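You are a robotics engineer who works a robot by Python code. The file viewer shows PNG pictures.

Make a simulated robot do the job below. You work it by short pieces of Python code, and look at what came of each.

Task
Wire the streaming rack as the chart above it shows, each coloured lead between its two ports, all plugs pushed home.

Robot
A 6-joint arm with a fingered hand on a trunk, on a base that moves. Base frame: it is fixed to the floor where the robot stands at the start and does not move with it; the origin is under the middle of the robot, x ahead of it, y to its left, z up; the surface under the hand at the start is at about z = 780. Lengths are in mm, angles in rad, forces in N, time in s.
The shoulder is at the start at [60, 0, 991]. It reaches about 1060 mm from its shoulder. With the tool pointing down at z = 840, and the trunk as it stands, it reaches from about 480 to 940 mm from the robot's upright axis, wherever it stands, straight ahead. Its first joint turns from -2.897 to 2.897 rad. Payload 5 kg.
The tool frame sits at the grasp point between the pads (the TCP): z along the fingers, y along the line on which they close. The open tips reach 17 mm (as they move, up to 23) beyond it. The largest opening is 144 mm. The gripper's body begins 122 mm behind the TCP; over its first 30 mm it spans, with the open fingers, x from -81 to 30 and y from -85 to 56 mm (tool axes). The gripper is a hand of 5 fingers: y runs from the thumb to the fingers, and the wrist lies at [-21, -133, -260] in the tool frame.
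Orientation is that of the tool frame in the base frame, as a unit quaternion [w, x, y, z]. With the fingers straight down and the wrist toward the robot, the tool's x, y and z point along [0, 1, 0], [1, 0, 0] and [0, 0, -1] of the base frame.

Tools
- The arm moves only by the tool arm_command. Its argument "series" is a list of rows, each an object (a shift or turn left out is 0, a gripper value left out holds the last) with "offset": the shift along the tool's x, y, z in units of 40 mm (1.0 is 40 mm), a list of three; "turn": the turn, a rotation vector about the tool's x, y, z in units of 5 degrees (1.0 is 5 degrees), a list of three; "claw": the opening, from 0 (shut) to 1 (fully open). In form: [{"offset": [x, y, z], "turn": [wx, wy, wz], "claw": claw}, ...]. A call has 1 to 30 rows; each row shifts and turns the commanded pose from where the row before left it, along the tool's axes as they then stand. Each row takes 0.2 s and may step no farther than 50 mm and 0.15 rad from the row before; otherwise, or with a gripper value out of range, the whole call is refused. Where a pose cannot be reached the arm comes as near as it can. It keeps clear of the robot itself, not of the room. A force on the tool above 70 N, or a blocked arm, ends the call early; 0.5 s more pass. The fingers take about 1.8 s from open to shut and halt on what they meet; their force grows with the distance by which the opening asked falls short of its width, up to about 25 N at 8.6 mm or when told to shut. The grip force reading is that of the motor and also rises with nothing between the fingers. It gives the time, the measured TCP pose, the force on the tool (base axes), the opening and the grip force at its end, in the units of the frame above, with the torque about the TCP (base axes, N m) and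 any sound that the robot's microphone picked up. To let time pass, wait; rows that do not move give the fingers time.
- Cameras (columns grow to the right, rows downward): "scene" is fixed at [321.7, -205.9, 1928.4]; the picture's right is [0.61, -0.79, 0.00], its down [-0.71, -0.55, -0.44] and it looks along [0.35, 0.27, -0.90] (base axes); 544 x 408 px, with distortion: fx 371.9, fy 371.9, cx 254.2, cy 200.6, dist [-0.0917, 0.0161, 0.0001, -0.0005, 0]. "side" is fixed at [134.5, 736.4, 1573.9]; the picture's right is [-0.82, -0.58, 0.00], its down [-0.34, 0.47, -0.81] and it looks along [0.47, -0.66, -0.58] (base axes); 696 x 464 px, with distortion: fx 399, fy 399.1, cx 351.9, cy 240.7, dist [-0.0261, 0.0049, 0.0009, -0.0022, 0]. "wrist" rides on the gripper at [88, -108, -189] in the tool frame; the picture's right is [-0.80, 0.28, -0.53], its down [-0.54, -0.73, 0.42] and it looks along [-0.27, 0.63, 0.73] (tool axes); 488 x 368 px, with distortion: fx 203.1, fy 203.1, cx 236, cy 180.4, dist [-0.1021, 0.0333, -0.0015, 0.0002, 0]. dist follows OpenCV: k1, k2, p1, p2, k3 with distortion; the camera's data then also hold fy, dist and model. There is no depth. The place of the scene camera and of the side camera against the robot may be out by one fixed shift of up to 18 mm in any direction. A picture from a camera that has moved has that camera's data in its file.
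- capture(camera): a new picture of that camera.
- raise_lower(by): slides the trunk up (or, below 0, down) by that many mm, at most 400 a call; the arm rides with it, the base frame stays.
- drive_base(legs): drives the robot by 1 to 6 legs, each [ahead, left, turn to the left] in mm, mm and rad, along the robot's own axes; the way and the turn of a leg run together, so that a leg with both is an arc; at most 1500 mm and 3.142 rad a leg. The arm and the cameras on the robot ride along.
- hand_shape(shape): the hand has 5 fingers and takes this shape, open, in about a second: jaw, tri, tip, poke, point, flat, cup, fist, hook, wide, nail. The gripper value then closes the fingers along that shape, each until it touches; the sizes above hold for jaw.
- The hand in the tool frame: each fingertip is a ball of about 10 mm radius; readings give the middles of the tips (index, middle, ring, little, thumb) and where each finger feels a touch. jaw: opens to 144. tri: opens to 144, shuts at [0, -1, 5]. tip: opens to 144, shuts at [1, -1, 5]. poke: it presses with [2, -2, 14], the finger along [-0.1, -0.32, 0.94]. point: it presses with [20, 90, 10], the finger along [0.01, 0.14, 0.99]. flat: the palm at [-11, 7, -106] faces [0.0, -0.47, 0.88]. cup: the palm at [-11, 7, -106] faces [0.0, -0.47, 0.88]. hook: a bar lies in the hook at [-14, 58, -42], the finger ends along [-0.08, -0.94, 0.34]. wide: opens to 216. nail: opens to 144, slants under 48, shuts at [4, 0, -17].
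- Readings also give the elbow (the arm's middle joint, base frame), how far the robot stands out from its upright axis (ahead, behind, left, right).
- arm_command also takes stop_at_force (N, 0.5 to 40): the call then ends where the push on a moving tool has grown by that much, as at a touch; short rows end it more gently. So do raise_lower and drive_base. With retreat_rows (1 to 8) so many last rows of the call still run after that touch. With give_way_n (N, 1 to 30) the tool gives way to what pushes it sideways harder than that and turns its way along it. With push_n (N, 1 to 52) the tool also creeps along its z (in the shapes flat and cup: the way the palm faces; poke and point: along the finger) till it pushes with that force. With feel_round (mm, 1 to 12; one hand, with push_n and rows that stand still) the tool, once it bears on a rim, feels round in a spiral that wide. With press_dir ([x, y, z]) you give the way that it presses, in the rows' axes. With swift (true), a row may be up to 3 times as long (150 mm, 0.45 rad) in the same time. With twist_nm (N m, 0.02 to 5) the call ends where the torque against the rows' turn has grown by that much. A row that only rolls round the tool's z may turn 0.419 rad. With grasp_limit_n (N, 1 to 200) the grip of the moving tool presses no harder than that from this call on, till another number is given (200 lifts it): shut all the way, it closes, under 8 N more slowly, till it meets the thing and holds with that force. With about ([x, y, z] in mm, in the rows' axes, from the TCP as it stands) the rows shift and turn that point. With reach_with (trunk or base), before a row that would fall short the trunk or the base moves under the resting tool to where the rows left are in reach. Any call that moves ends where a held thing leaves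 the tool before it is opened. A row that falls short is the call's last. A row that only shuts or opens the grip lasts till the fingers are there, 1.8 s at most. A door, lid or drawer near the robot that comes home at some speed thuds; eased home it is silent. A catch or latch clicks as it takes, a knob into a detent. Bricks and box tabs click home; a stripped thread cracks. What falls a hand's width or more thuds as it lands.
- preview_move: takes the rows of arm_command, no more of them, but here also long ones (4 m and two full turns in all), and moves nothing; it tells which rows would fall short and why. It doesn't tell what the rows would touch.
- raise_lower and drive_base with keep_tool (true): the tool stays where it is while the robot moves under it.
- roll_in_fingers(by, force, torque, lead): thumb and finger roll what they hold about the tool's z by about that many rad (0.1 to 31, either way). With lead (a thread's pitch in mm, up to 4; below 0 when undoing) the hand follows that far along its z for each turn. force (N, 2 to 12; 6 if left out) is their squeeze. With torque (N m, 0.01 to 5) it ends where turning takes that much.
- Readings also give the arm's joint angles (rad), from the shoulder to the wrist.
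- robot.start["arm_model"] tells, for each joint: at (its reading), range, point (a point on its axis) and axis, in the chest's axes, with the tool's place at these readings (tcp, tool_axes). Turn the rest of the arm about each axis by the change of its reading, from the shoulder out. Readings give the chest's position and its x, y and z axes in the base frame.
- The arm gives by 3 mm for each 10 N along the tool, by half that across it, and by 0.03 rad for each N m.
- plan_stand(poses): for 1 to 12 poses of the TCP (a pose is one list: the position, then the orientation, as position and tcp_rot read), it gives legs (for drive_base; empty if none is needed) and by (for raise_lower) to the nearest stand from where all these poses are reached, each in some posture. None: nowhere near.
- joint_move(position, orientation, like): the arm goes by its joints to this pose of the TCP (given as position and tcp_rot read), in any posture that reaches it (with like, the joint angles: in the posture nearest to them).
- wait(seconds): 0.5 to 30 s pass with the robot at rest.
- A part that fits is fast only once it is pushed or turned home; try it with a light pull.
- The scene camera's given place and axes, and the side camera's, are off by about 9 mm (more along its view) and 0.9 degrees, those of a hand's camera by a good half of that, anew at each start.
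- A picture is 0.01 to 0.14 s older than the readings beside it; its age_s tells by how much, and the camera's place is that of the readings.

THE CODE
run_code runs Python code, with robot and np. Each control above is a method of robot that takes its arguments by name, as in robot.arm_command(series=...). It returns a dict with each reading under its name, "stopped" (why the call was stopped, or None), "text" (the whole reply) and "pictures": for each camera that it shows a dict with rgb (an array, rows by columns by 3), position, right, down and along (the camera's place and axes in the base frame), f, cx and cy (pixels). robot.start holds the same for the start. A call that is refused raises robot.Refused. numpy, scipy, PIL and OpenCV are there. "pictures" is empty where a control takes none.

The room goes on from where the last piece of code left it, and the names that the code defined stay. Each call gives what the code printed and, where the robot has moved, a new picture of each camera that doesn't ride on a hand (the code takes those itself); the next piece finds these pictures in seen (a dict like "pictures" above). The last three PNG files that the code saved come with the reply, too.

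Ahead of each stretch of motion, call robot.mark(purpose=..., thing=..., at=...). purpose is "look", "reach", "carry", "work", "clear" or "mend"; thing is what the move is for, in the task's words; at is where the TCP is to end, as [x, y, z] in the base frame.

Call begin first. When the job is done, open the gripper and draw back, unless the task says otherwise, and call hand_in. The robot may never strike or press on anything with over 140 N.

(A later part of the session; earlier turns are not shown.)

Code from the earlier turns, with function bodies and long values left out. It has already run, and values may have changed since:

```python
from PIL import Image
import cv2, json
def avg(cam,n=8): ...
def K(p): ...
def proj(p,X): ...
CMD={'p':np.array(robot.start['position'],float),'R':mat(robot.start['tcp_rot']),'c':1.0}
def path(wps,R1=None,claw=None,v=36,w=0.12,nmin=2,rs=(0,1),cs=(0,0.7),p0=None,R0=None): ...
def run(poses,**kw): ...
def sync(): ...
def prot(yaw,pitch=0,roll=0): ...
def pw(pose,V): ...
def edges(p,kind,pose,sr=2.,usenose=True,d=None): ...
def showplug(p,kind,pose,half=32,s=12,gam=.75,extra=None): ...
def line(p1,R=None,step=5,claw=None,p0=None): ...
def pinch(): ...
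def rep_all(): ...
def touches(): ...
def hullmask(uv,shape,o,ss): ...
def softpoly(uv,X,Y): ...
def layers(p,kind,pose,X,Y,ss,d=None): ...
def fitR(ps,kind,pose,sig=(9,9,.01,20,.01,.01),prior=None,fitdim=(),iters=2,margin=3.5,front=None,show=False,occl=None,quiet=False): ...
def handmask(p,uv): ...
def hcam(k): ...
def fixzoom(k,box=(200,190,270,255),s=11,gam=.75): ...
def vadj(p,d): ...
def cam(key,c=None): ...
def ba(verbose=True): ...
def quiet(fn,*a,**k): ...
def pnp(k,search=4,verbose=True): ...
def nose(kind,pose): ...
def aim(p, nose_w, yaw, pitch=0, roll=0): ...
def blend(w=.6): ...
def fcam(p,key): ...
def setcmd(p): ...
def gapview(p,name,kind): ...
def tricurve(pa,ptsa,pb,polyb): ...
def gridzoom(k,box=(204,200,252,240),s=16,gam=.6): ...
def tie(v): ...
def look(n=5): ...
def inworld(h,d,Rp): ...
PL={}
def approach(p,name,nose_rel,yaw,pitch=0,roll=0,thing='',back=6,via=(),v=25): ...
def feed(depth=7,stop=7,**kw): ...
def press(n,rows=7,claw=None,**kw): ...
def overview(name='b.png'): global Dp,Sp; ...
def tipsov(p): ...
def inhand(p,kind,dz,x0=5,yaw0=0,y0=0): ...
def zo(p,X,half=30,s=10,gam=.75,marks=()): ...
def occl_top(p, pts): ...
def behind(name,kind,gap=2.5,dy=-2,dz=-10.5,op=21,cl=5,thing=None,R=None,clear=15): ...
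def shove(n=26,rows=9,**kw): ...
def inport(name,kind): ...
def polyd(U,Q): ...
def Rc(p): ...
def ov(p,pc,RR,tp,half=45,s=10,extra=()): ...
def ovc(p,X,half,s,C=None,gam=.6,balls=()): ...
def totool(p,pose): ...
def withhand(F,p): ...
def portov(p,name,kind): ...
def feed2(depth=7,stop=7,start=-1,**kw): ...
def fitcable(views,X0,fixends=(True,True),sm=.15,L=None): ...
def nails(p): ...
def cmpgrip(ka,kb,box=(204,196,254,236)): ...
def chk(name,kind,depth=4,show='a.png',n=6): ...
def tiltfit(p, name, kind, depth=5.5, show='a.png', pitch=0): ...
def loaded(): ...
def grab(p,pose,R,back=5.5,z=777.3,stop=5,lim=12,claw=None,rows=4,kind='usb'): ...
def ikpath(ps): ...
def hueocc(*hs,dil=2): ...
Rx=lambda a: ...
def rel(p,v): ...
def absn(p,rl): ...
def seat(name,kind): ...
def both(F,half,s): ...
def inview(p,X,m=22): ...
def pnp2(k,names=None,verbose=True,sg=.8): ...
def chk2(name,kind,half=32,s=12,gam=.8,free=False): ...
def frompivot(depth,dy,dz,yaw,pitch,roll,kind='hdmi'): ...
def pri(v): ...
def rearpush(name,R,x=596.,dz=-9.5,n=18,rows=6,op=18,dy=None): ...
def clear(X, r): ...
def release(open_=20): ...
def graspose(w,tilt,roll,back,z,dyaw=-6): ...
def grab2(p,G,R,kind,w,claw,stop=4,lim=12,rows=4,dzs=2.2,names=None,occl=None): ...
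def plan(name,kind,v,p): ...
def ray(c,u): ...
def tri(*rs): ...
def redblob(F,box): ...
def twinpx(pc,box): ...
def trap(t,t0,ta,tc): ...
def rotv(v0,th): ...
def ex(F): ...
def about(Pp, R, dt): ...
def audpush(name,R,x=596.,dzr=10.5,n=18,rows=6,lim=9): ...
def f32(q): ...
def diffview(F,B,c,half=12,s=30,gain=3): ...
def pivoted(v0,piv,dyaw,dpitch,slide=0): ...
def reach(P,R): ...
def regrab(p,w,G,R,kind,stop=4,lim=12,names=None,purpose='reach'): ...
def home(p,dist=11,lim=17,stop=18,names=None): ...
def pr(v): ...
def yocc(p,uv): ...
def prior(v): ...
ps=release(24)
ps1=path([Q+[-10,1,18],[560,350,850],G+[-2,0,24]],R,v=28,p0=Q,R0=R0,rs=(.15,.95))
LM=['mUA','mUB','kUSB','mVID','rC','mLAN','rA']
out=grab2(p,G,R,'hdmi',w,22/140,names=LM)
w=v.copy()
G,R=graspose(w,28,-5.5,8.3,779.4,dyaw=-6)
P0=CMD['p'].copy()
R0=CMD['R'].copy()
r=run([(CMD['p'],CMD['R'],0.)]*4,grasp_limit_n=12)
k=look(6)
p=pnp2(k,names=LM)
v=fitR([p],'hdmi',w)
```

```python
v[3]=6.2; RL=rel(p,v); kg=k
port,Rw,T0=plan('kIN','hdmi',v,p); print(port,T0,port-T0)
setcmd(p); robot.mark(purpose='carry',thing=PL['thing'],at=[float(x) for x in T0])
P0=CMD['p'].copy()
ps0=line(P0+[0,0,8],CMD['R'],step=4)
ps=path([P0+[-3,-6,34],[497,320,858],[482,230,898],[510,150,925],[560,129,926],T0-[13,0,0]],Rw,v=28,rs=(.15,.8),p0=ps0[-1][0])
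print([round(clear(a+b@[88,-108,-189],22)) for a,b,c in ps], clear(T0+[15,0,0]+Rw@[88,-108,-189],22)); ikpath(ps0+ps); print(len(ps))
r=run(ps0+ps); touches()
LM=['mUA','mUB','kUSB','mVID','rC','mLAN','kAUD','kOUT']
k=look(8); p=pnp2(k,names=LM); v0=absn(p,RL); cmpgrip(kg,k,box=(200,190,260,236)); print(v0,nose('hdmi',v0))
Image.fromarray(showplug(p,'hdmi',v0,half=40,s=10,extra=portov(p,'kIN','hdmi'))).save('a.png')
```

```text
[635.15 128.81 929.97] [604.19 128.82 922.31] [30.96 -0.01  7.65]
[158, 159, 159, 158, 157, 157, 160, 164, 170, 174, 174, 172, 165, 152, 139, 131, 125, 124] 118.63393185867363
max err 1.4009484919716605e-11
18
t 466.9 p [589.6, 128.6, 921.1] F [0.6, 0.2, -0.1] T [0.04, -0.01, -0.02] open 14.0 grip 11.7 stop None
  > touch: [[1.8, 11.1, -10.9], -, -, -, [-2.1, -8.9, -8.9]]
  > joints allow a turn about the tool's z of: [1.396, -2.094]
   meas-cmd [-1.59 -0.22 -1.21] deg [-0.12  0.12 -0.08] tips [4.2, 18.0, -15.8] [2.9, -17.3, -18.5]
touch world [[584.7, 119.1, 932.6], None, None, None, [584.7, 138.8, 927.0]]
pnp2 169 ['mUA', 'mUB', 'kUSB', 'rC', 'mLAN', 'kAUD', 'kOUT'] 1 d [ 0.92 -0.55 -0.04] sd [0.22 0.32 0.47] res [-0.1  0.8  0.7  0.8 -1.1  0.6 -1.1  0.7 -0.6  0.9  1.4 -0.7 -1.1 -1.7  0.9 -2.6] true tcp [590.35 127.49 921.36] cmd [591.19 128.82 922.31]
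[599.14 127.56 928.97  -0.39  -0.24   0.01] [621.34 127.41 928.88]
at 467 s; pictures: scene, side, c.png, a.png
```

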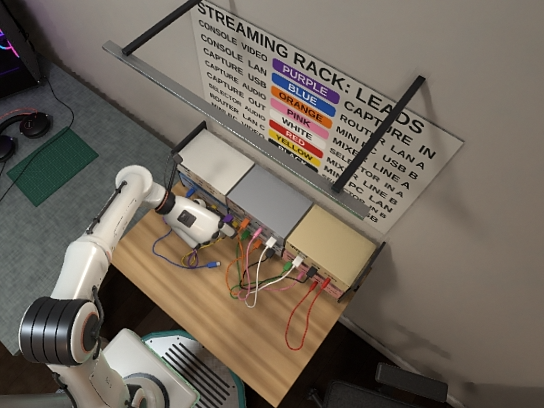

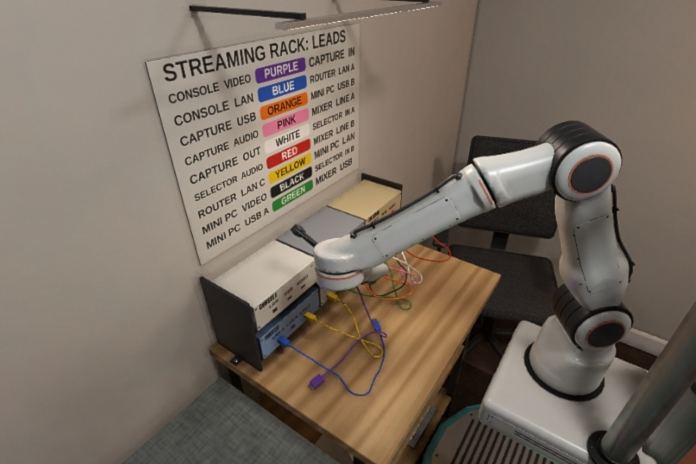

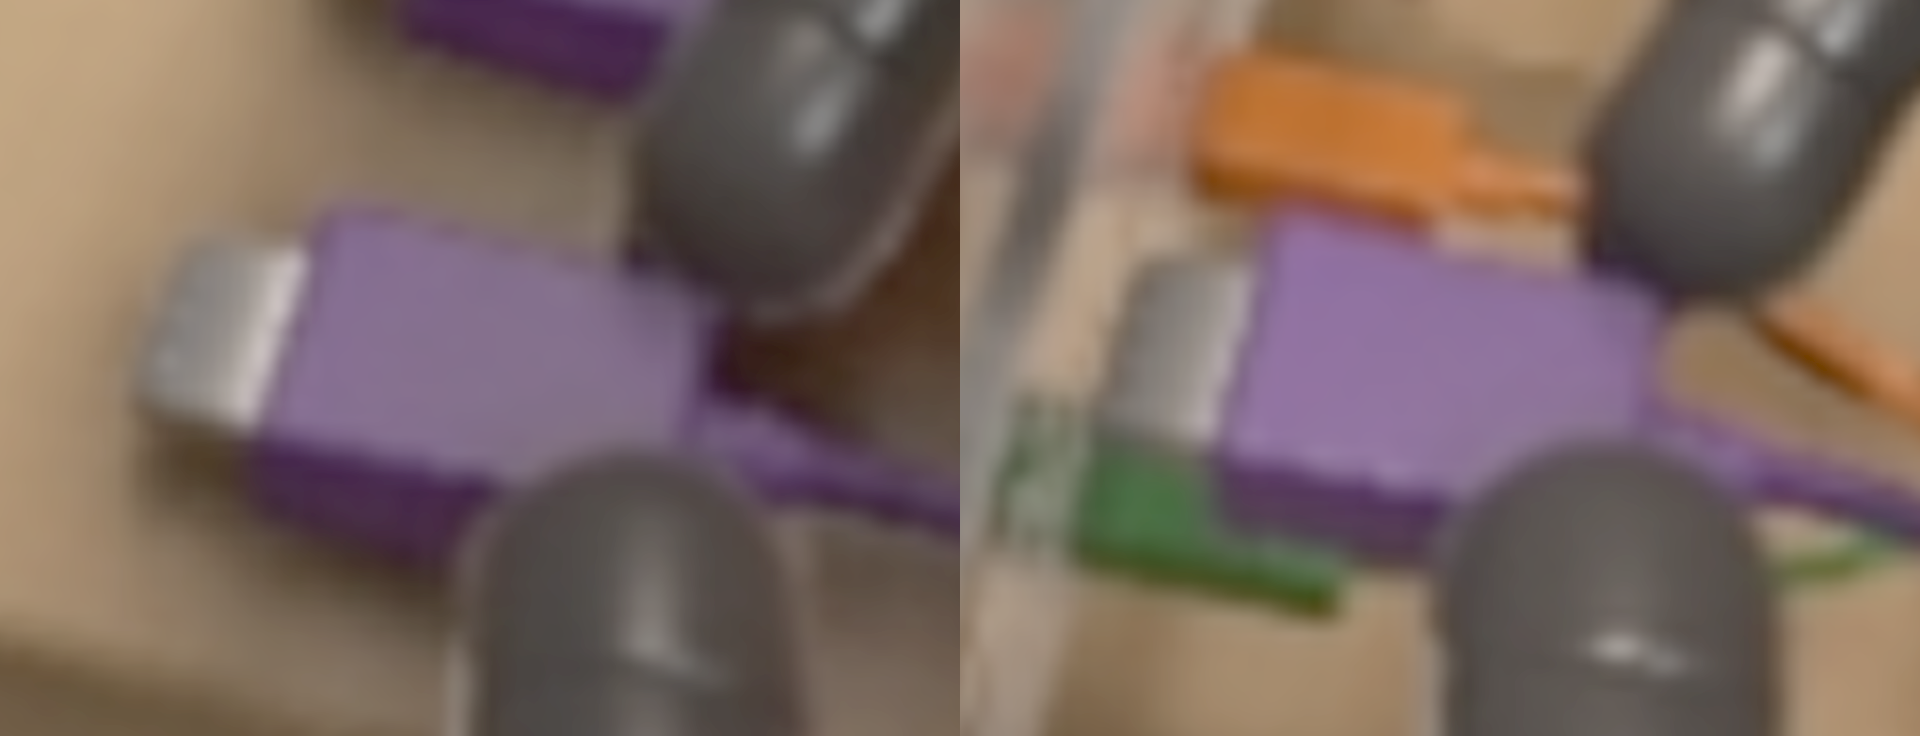

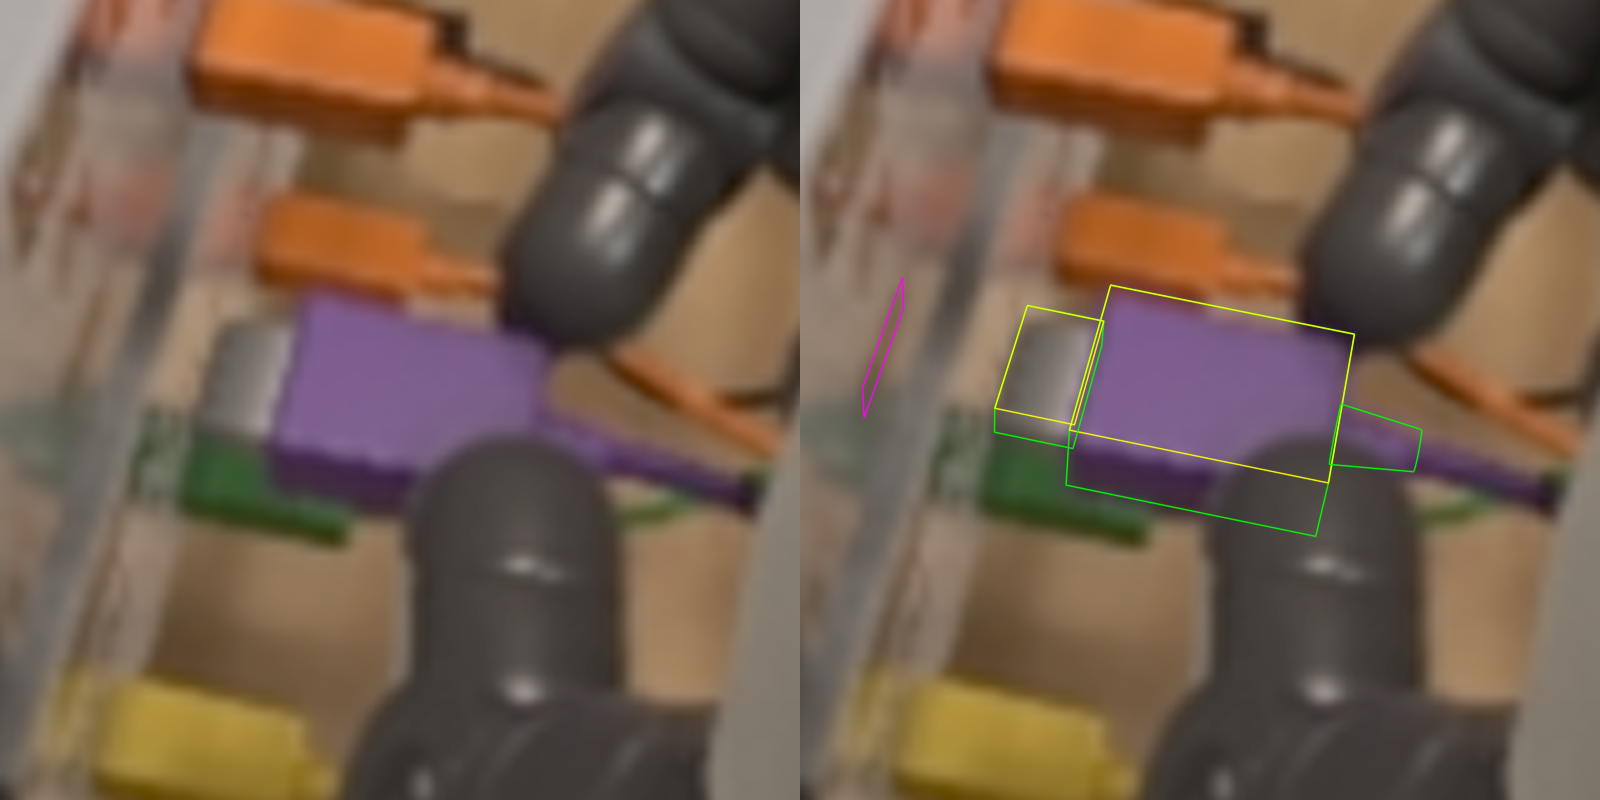

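```python
pg=cam(kg)
def occ_og(p,uv): return hueocc('green')(p,uv)|hueocc('orange')(p,uv)
print('on table:'); vg=fitR([pg],'hdmi',v,sig=(9,9,.01,20,.01,8),margin=2.5); vg2=fitR([pg],'hdmi',v,fitdim=('w','h'),margin=2.5)
D_=avg('scene',40); Fd=withhand(fcam(D_,'S'),p)
tw=[p['tcp']+p['R']@np.array(t) for t in ([1.8,11.1,-10.9],[-2.1,-8.9,-8.9])]; mid=(tw[0]+tw[1])/2; print(mid)
va=fitR([p],'hdmi',v0,sig=(9,9,3,20,8,8),prior=prior,margin=2.5,occl=occ_og); print(nose('hdmi',va))
va2=fitR([p],'hdmi',v0,sig=(9,9,3,20,1,8),prior=prior,margin=2.5,occl=occ_og); print(nose('hdmi',va2))
vb=fitR([p,Fd],'hdmi',va,sig=(9,9,3,20,8,8),prior=prior,margin=2.5,occl=occ_og); print(nose('hdmi',vb))
Image.fromarray(np.vstack([showplug(p,'hdmi',vb,half=32,s=11),showplug(Fd,'hdmi',vb,half=16,s=22,extra=portov(Fd,'kIN','hdmi'))])).save('a.png')
```

```text
on table:
hdmi pose [531.73 383.01 786.91   6.47  -0.    -1.79] sd [0.04 0.05 0.01 0.2  0.01 0.3 ] rms 1.00 {}
hdmi pose [531.75 383.01 786.91   6.32  -0.    -0.  ] sd [0.04 0.05 0.01 0.21 0.01 0.01] rms 1.00 {'w': 19.6, 'h': 9.7}
[585.49 127.83 930.05]
hdmi pose [598.98 129.79 930.43   1.44   0.33  -0.62] sd [0.07 0.25 0.34 0.49 0.75 0.38] rms 0.88 {}
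[621.17 130.34 930.55]
hdmi pose [598.96 129.79 930.43   1.33   0.12  -0.62] sd [0.06 0.24 0.33 0.44 0.62 0.38] rms 0.88 {}
[621.16 130.3  930.48]
hdmi pose [599.02 128.09 928.17  -1.65  -4.18  -2.08] sd [0.05 0.11 0.15 0.27 0.36 0.38] rms 0.92 {}
[621.15 127.46 926.55]
at 467 s; pictures: a.png
```

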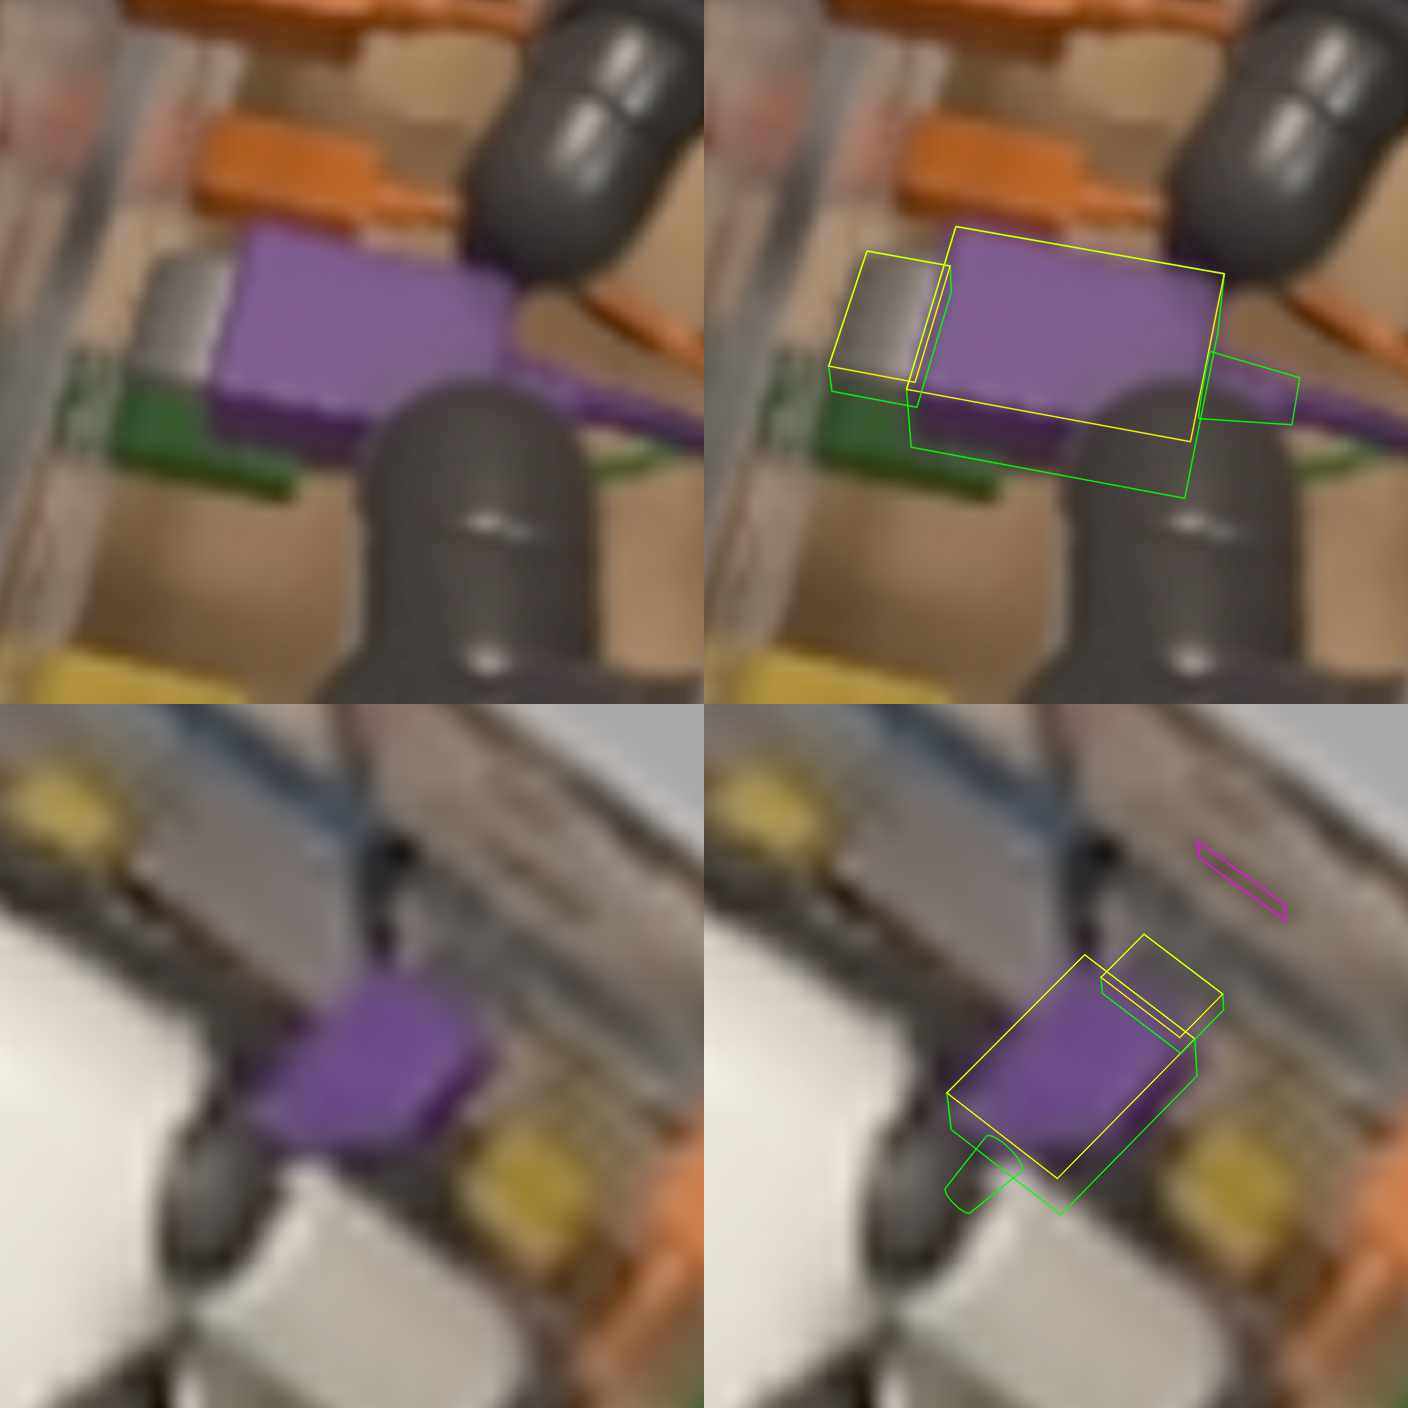

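```python
from scipy.ndimage import map_coordinates
def prof(q,pose,xs,ys=np.arange(-16,24,.2),ztop=5.25):
    I=f32(q); out=[]
    for x in xs:
        uv=proj(q,pw(pose,np.c_[np.full(len(ys),x),ys,np.full(len(ys),ztop)]))
        out.append(np.stack([map_coordinates(I[...,c],[uv[:,1],uv[:,0]],order=3) for c in range(3)],1))
    return ys,np.mean(out,0)
W,H=1500,900; im=np.full((H,W,3),255,np.uint8)
for j,(xs,) in enumerate(((np.arange(8,12.1,.5),),(np.arange(1,5.1,.5),),(np.arange(-6,-2.9,.5),))):
    for q,pose,col in ((pg,v,(0,0,0)),(p,v0,(255,0,0))):
        ys,P=prof(q,pose,xs)
        for sig,off in ((P.mean(1),0),((P[:,2]-P[:,1])*2+60,0)):
            pts=np.c_[(ys+16)*37,300*(j+1)-sig*1.7].astype(np.int32); cv2.polylines(im,[pts],False,col,1,cv2.LINE_AA)
for y in range(-16,24,2):
    cv2.line(im,(int((y+16)*37),0),(int((y+16)*37),H),(220,220,220),1); cv2.putText(im,str(y),(int((y+16)*37),12),0,.45,(0,0,255),1)
Image.fromarray(im).save('a.png')
print(p['R'].T@(p['position']-p['tcp']), prot(*v0[3:6]).T@(p['position']-v0[:3]))
```

```text
[  84.19 -107.   -182.65] [ -7.71 126.34 181.82]
at 467 s; pictures: a.png
```

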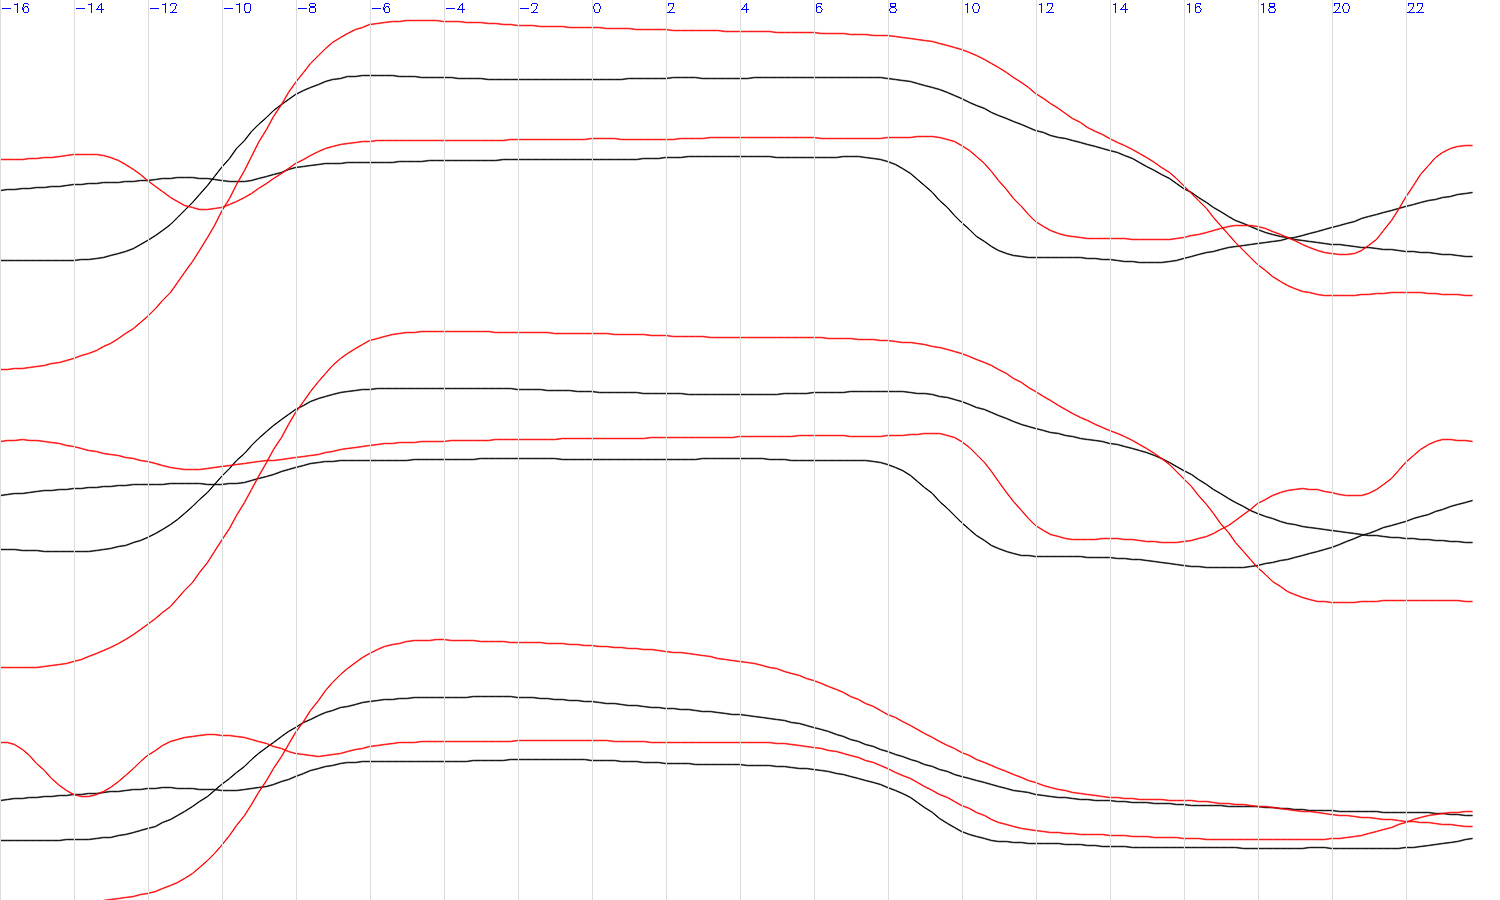

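```python
nw=np.array([621.2,127.6,928.4]); va=np.r_[nw-prot(-.4,-.2,-5)@[22.2,0,0],-.4,-.2,-5]; RL=rel(p,va); kg0=kg; kg=k
approach(p,'kIN',nw-p['tcp'],va[3],va[4],-4.2,thing=PL['thing'],back=3.5)
k=look(8); p=pnp2(k,names=LM); v0=absn(p,RL); print(v0,nose('hdmi',v0),port); cmpgrip(kg,k,box=(200,190,260,236))
Image.fromarray(showplug(p,'hdmi',v0,half=36,s=10,extra=portov(p,'kIN','hdmi'))).save('a.png')
e=port-nose('hdmi',v0); print(e)
D_=avg('scene',30); Fd=withhand(fcam(D_,'S'),p); S=avg('side',30); Fs=withhand(fcam(S,'D'),p)
Image.fromarray(np.vstack([showplug(F,'hdmi',v0,half=16,s=20,extra=portov(F,'kIN','hdmi')) for F in (Fd,Fs)])).save('b.png')
```

```text
t 467.6 p [601.4, 130.6, 924.2] F [0.0, -0.4, 0.6] T [-0.01, -0.01, 0.03] open 13.6 grip 11.6 stop None
  > touch: [[2.4, 12.0, -10.2], -, -, -, [-1.3, -8.6, -9.1]]
  > joints allow a turn about the tool's z of: [1.396, -1.92]
   meas-cmd [0.58 1.45 1.39] deg [-0.17 -0.12  0.25] tips [4.2, 18.0, -15.8] [2.9, -17.3, -18.5]
off [-2.92  1.45  1.39]
pnp2 170 ['mUA', 'mUB', 'kUSB', 'mVID', 'rC', 'mLAN', 'kAUD', 'kOUT'] 1 d [ 0.15 -0.13  1.08] sd [0.23 0.21 0.47] res [-1.1  3.7  1.5 -0.3 -2.   0.8  2.5 -3.1  1.8  0.1  3.1  1.8  0.6 -0.5 -2.9 -0.7 -0.8 -0.6] true tcp [600.4  129.37 923.64] cmd [600.82 129.15 922.81]
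[609.02 129.2  930.81   0.01   0.04  -0.97] [631.22 129.21 930.82] [635.15 128.81 929.97]
[ 3.92 -0.4  -0.86]
at 468 s; pictures: scene, side, c.png, a.png, b.png
```

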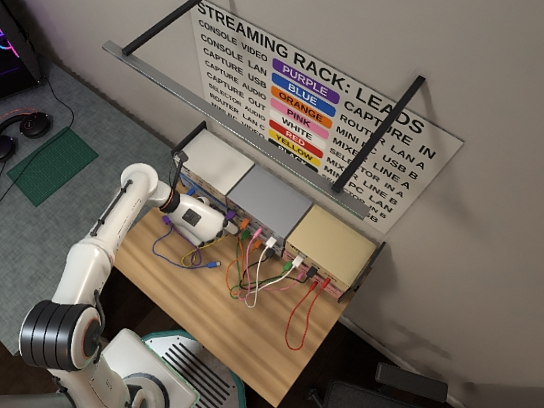

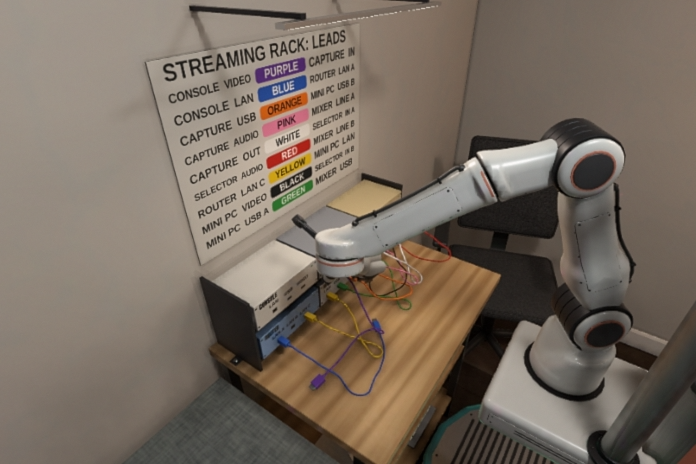

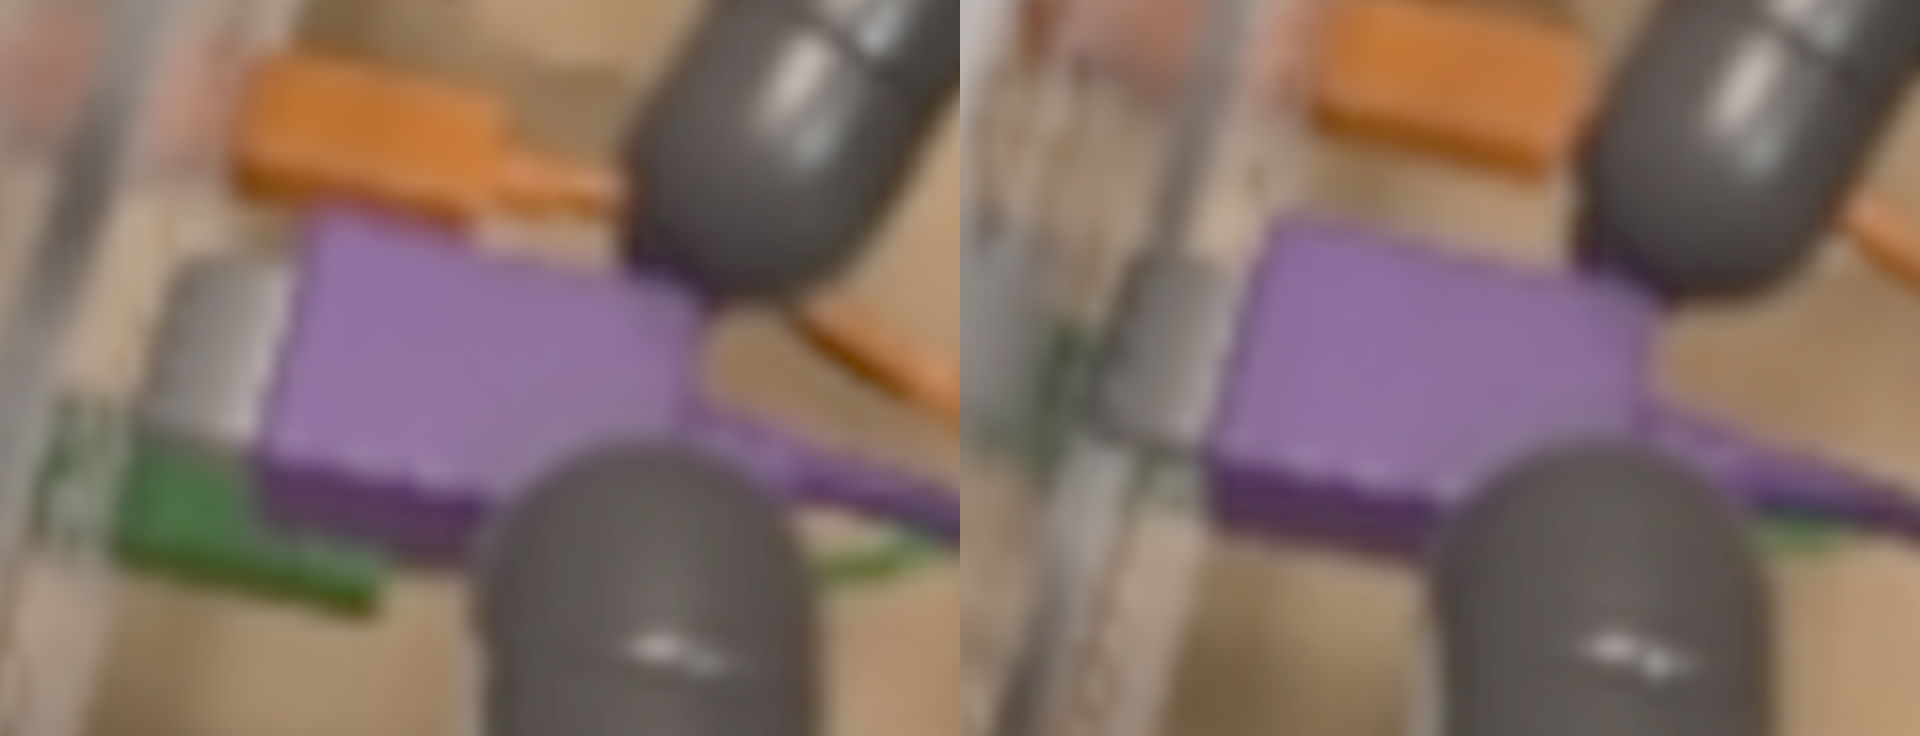

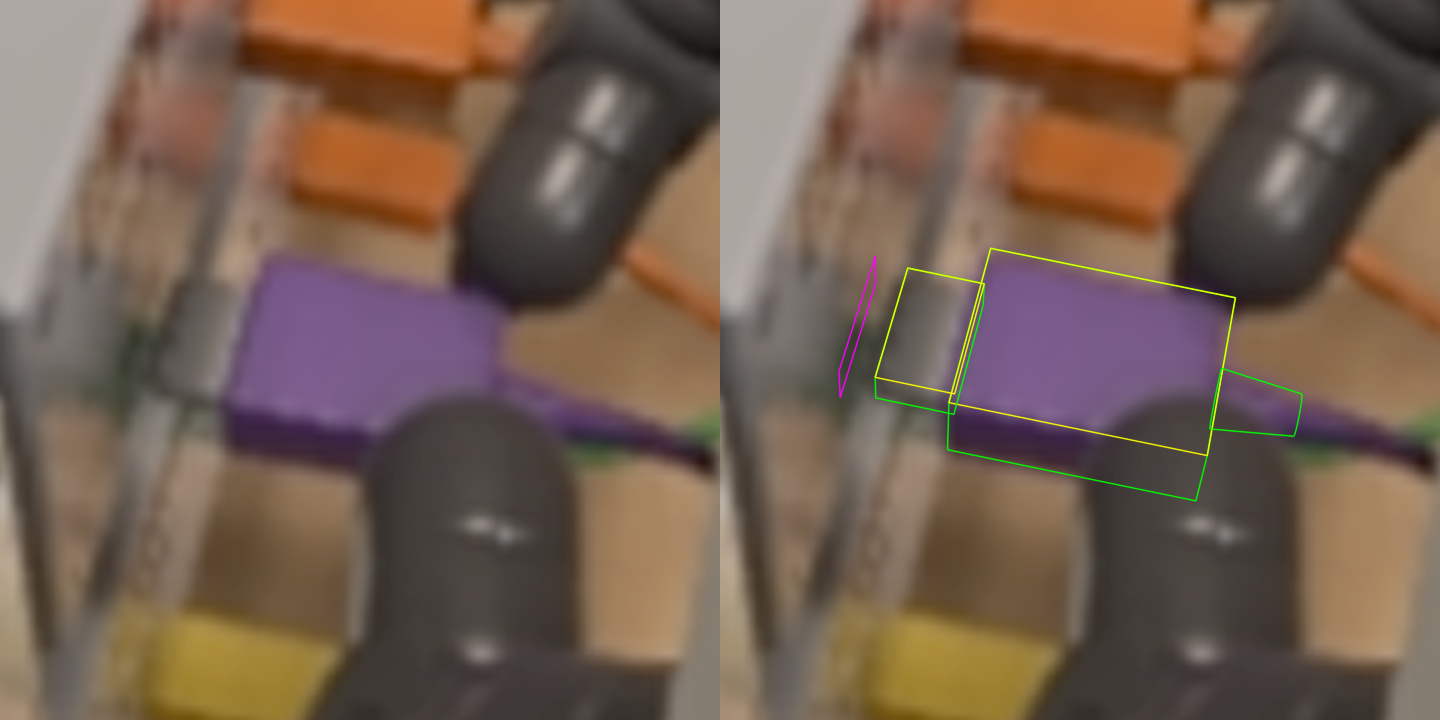

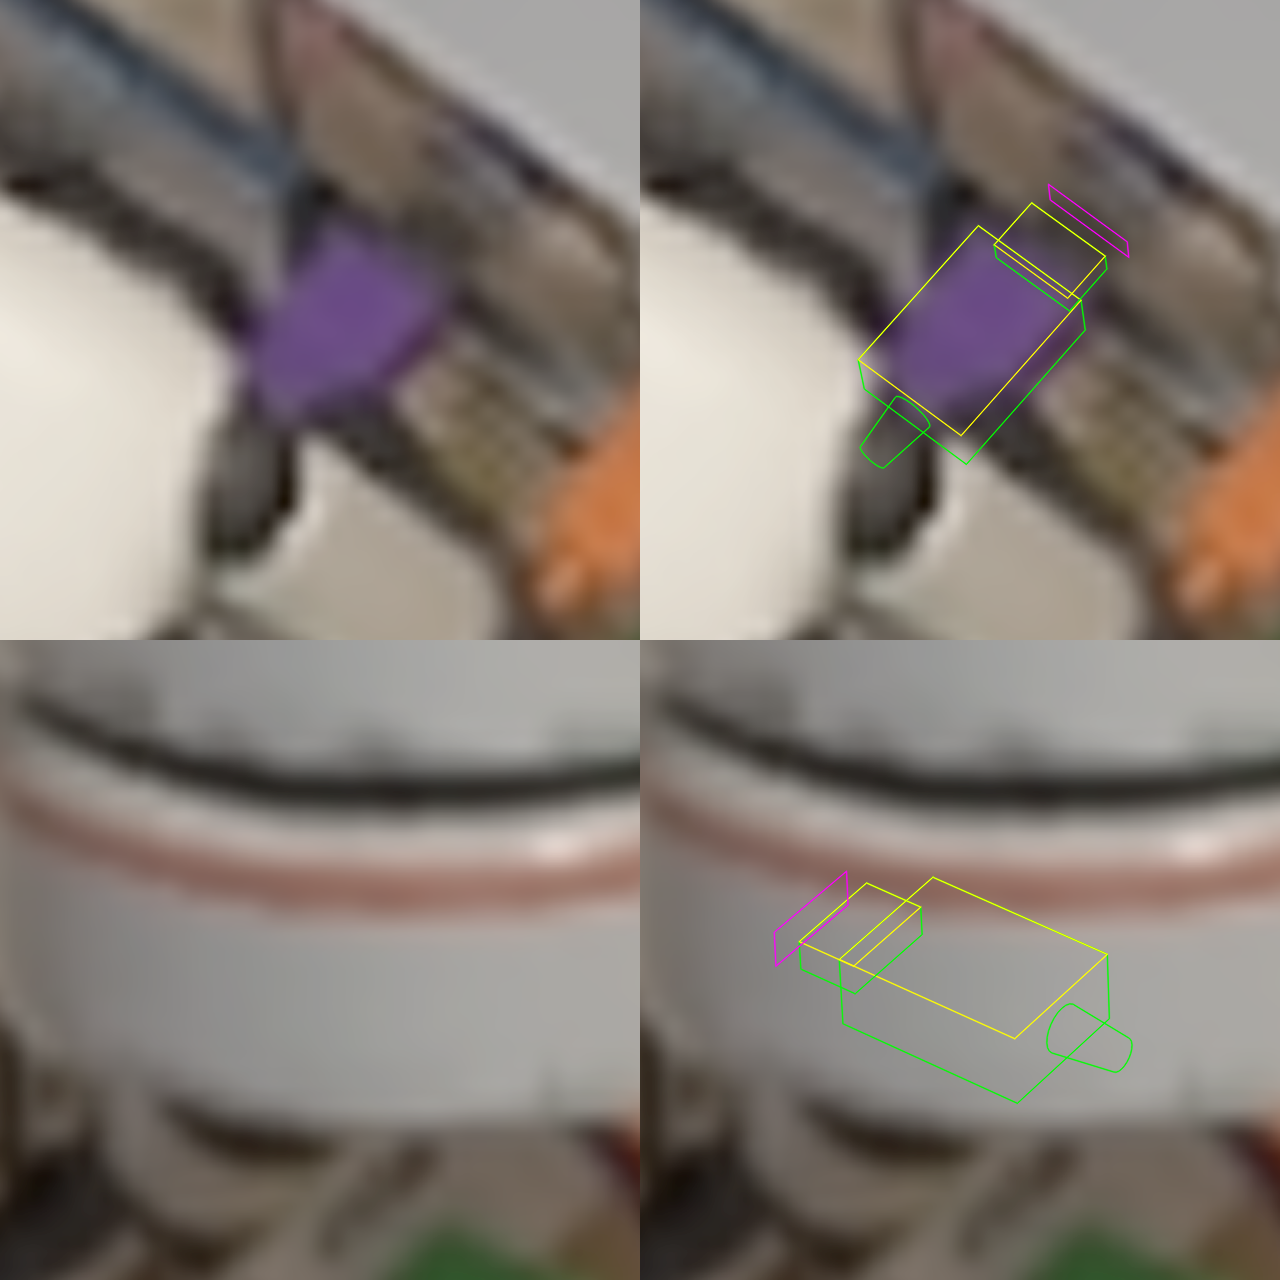

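```python
PL['T0']=PL['T0']+[0,-.4,.2]
r=feed2(5,5)
k=look(6); p=pnp2(k,names=LM); v0=absn(p,RL); print(nose('hdmi',v0)-port); cmpgrip(kg,k,box=(200,190,260,236))
```

```text
t 469.3 p [605.9, 129.5, 922.7] F [-0.8, 0.6, 0.1] T [-0.04, 0.0, -0.02] open 13.4 grip 11.7 stop stopped in row 4: the force on the tool changed by as much as was asked; the commanded pose now lies on the row's line, as far along as the tool got
  > touch: [[0.7, 11.0, -7.9], -, -, -, [-1.5, -8.8, -8.5]]
  > joints allow a turn about the tool's z of: [1.396, -1.92]
  > stopped in row 4: the force on the tool changed by as much as was asked; the commanded pose now lies on the row's line, as far along as the tool got
   meas-cmd [-3.42  0.75 -0.31] deg [-0.17 -0.12  0.25] tips [5.2, 17.2, -15.7] [2.9, -17.3, -18.5]
touch world [[601.5, 119.1, 930.3], None, None, None, [601.7, 139.0, 929.2]]
depth [ 1.58  0.75 -0.31]
pnp2 171 ['kUSB', 'mVID', 'rC', 'kAUD', 'kOUT'] 0 d [-0.5   0.27  0.33] sd [0.3  0.35 0.47] res [-0.6  1.5  2.6 -2.4  2.8  0.5 -0.1 -0.6 -3.1 -0.2] true tcp [607.08 128.97 923.75] cmd [609.32 128.75 923.01]
[ 2.74 -0.06  1.  ]
at 469 s; pictures: scene, side, c.png
```

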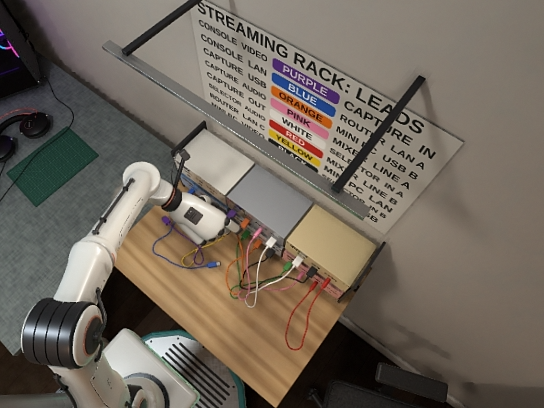

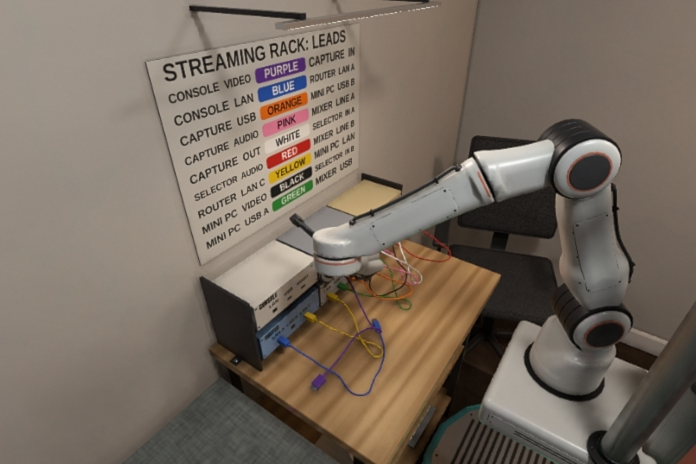

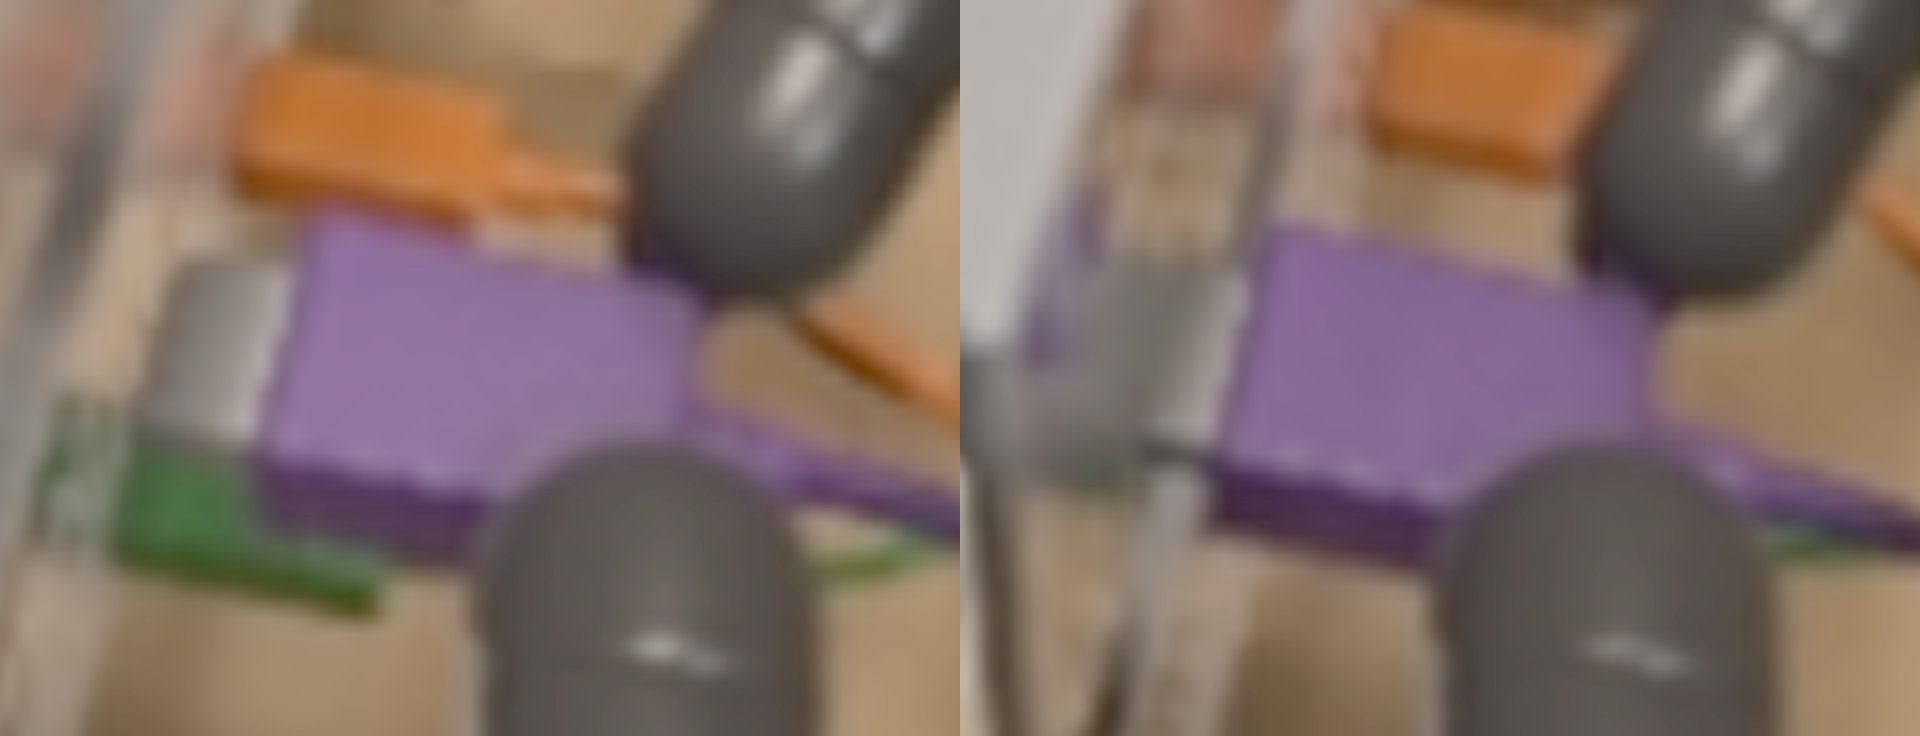

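```python
k,p,r=home(p,11.1,names=LM,stop=20)
```

```text
t 471.2 p [615.2, 129.5, 922.5] F [-4.4, -0.1, 0.4] T [0.02, -0.02, 0.02] open 13.4 grip 17.3 stop None
  > touch: [[-1.9, 11.1, -7.2], -, -, -, [-2.8, -8.8, -7.1]]
  > joints allow a turn about the tool's z of: [1.571, -1.92]
   meas-cmd [-2.88  0.53 -1.25] deg [ 0.05 -0.    0.09] tips [3.9, 18.0, -16.2] [2.9, -17.3, -18.5]
touch world [[608.8, 119.2, 928.2], None, None, None, [610.5, 139.1, 927.2]]
pnp2 172 ['mVID', 'rC', 'kAUD', 'kOUT'] 0 d [-1.16  0.69  0.08] sd [0.32 0.36 0.46] res [ 0.8 -2.  -0.   0.5  1.4  0.3 -4.5  0.2] true tcp [615.03 129.58 923.81] cmd [618.08 128.97 923.75]
at 471 s; pictures: scene, side, c.png
```

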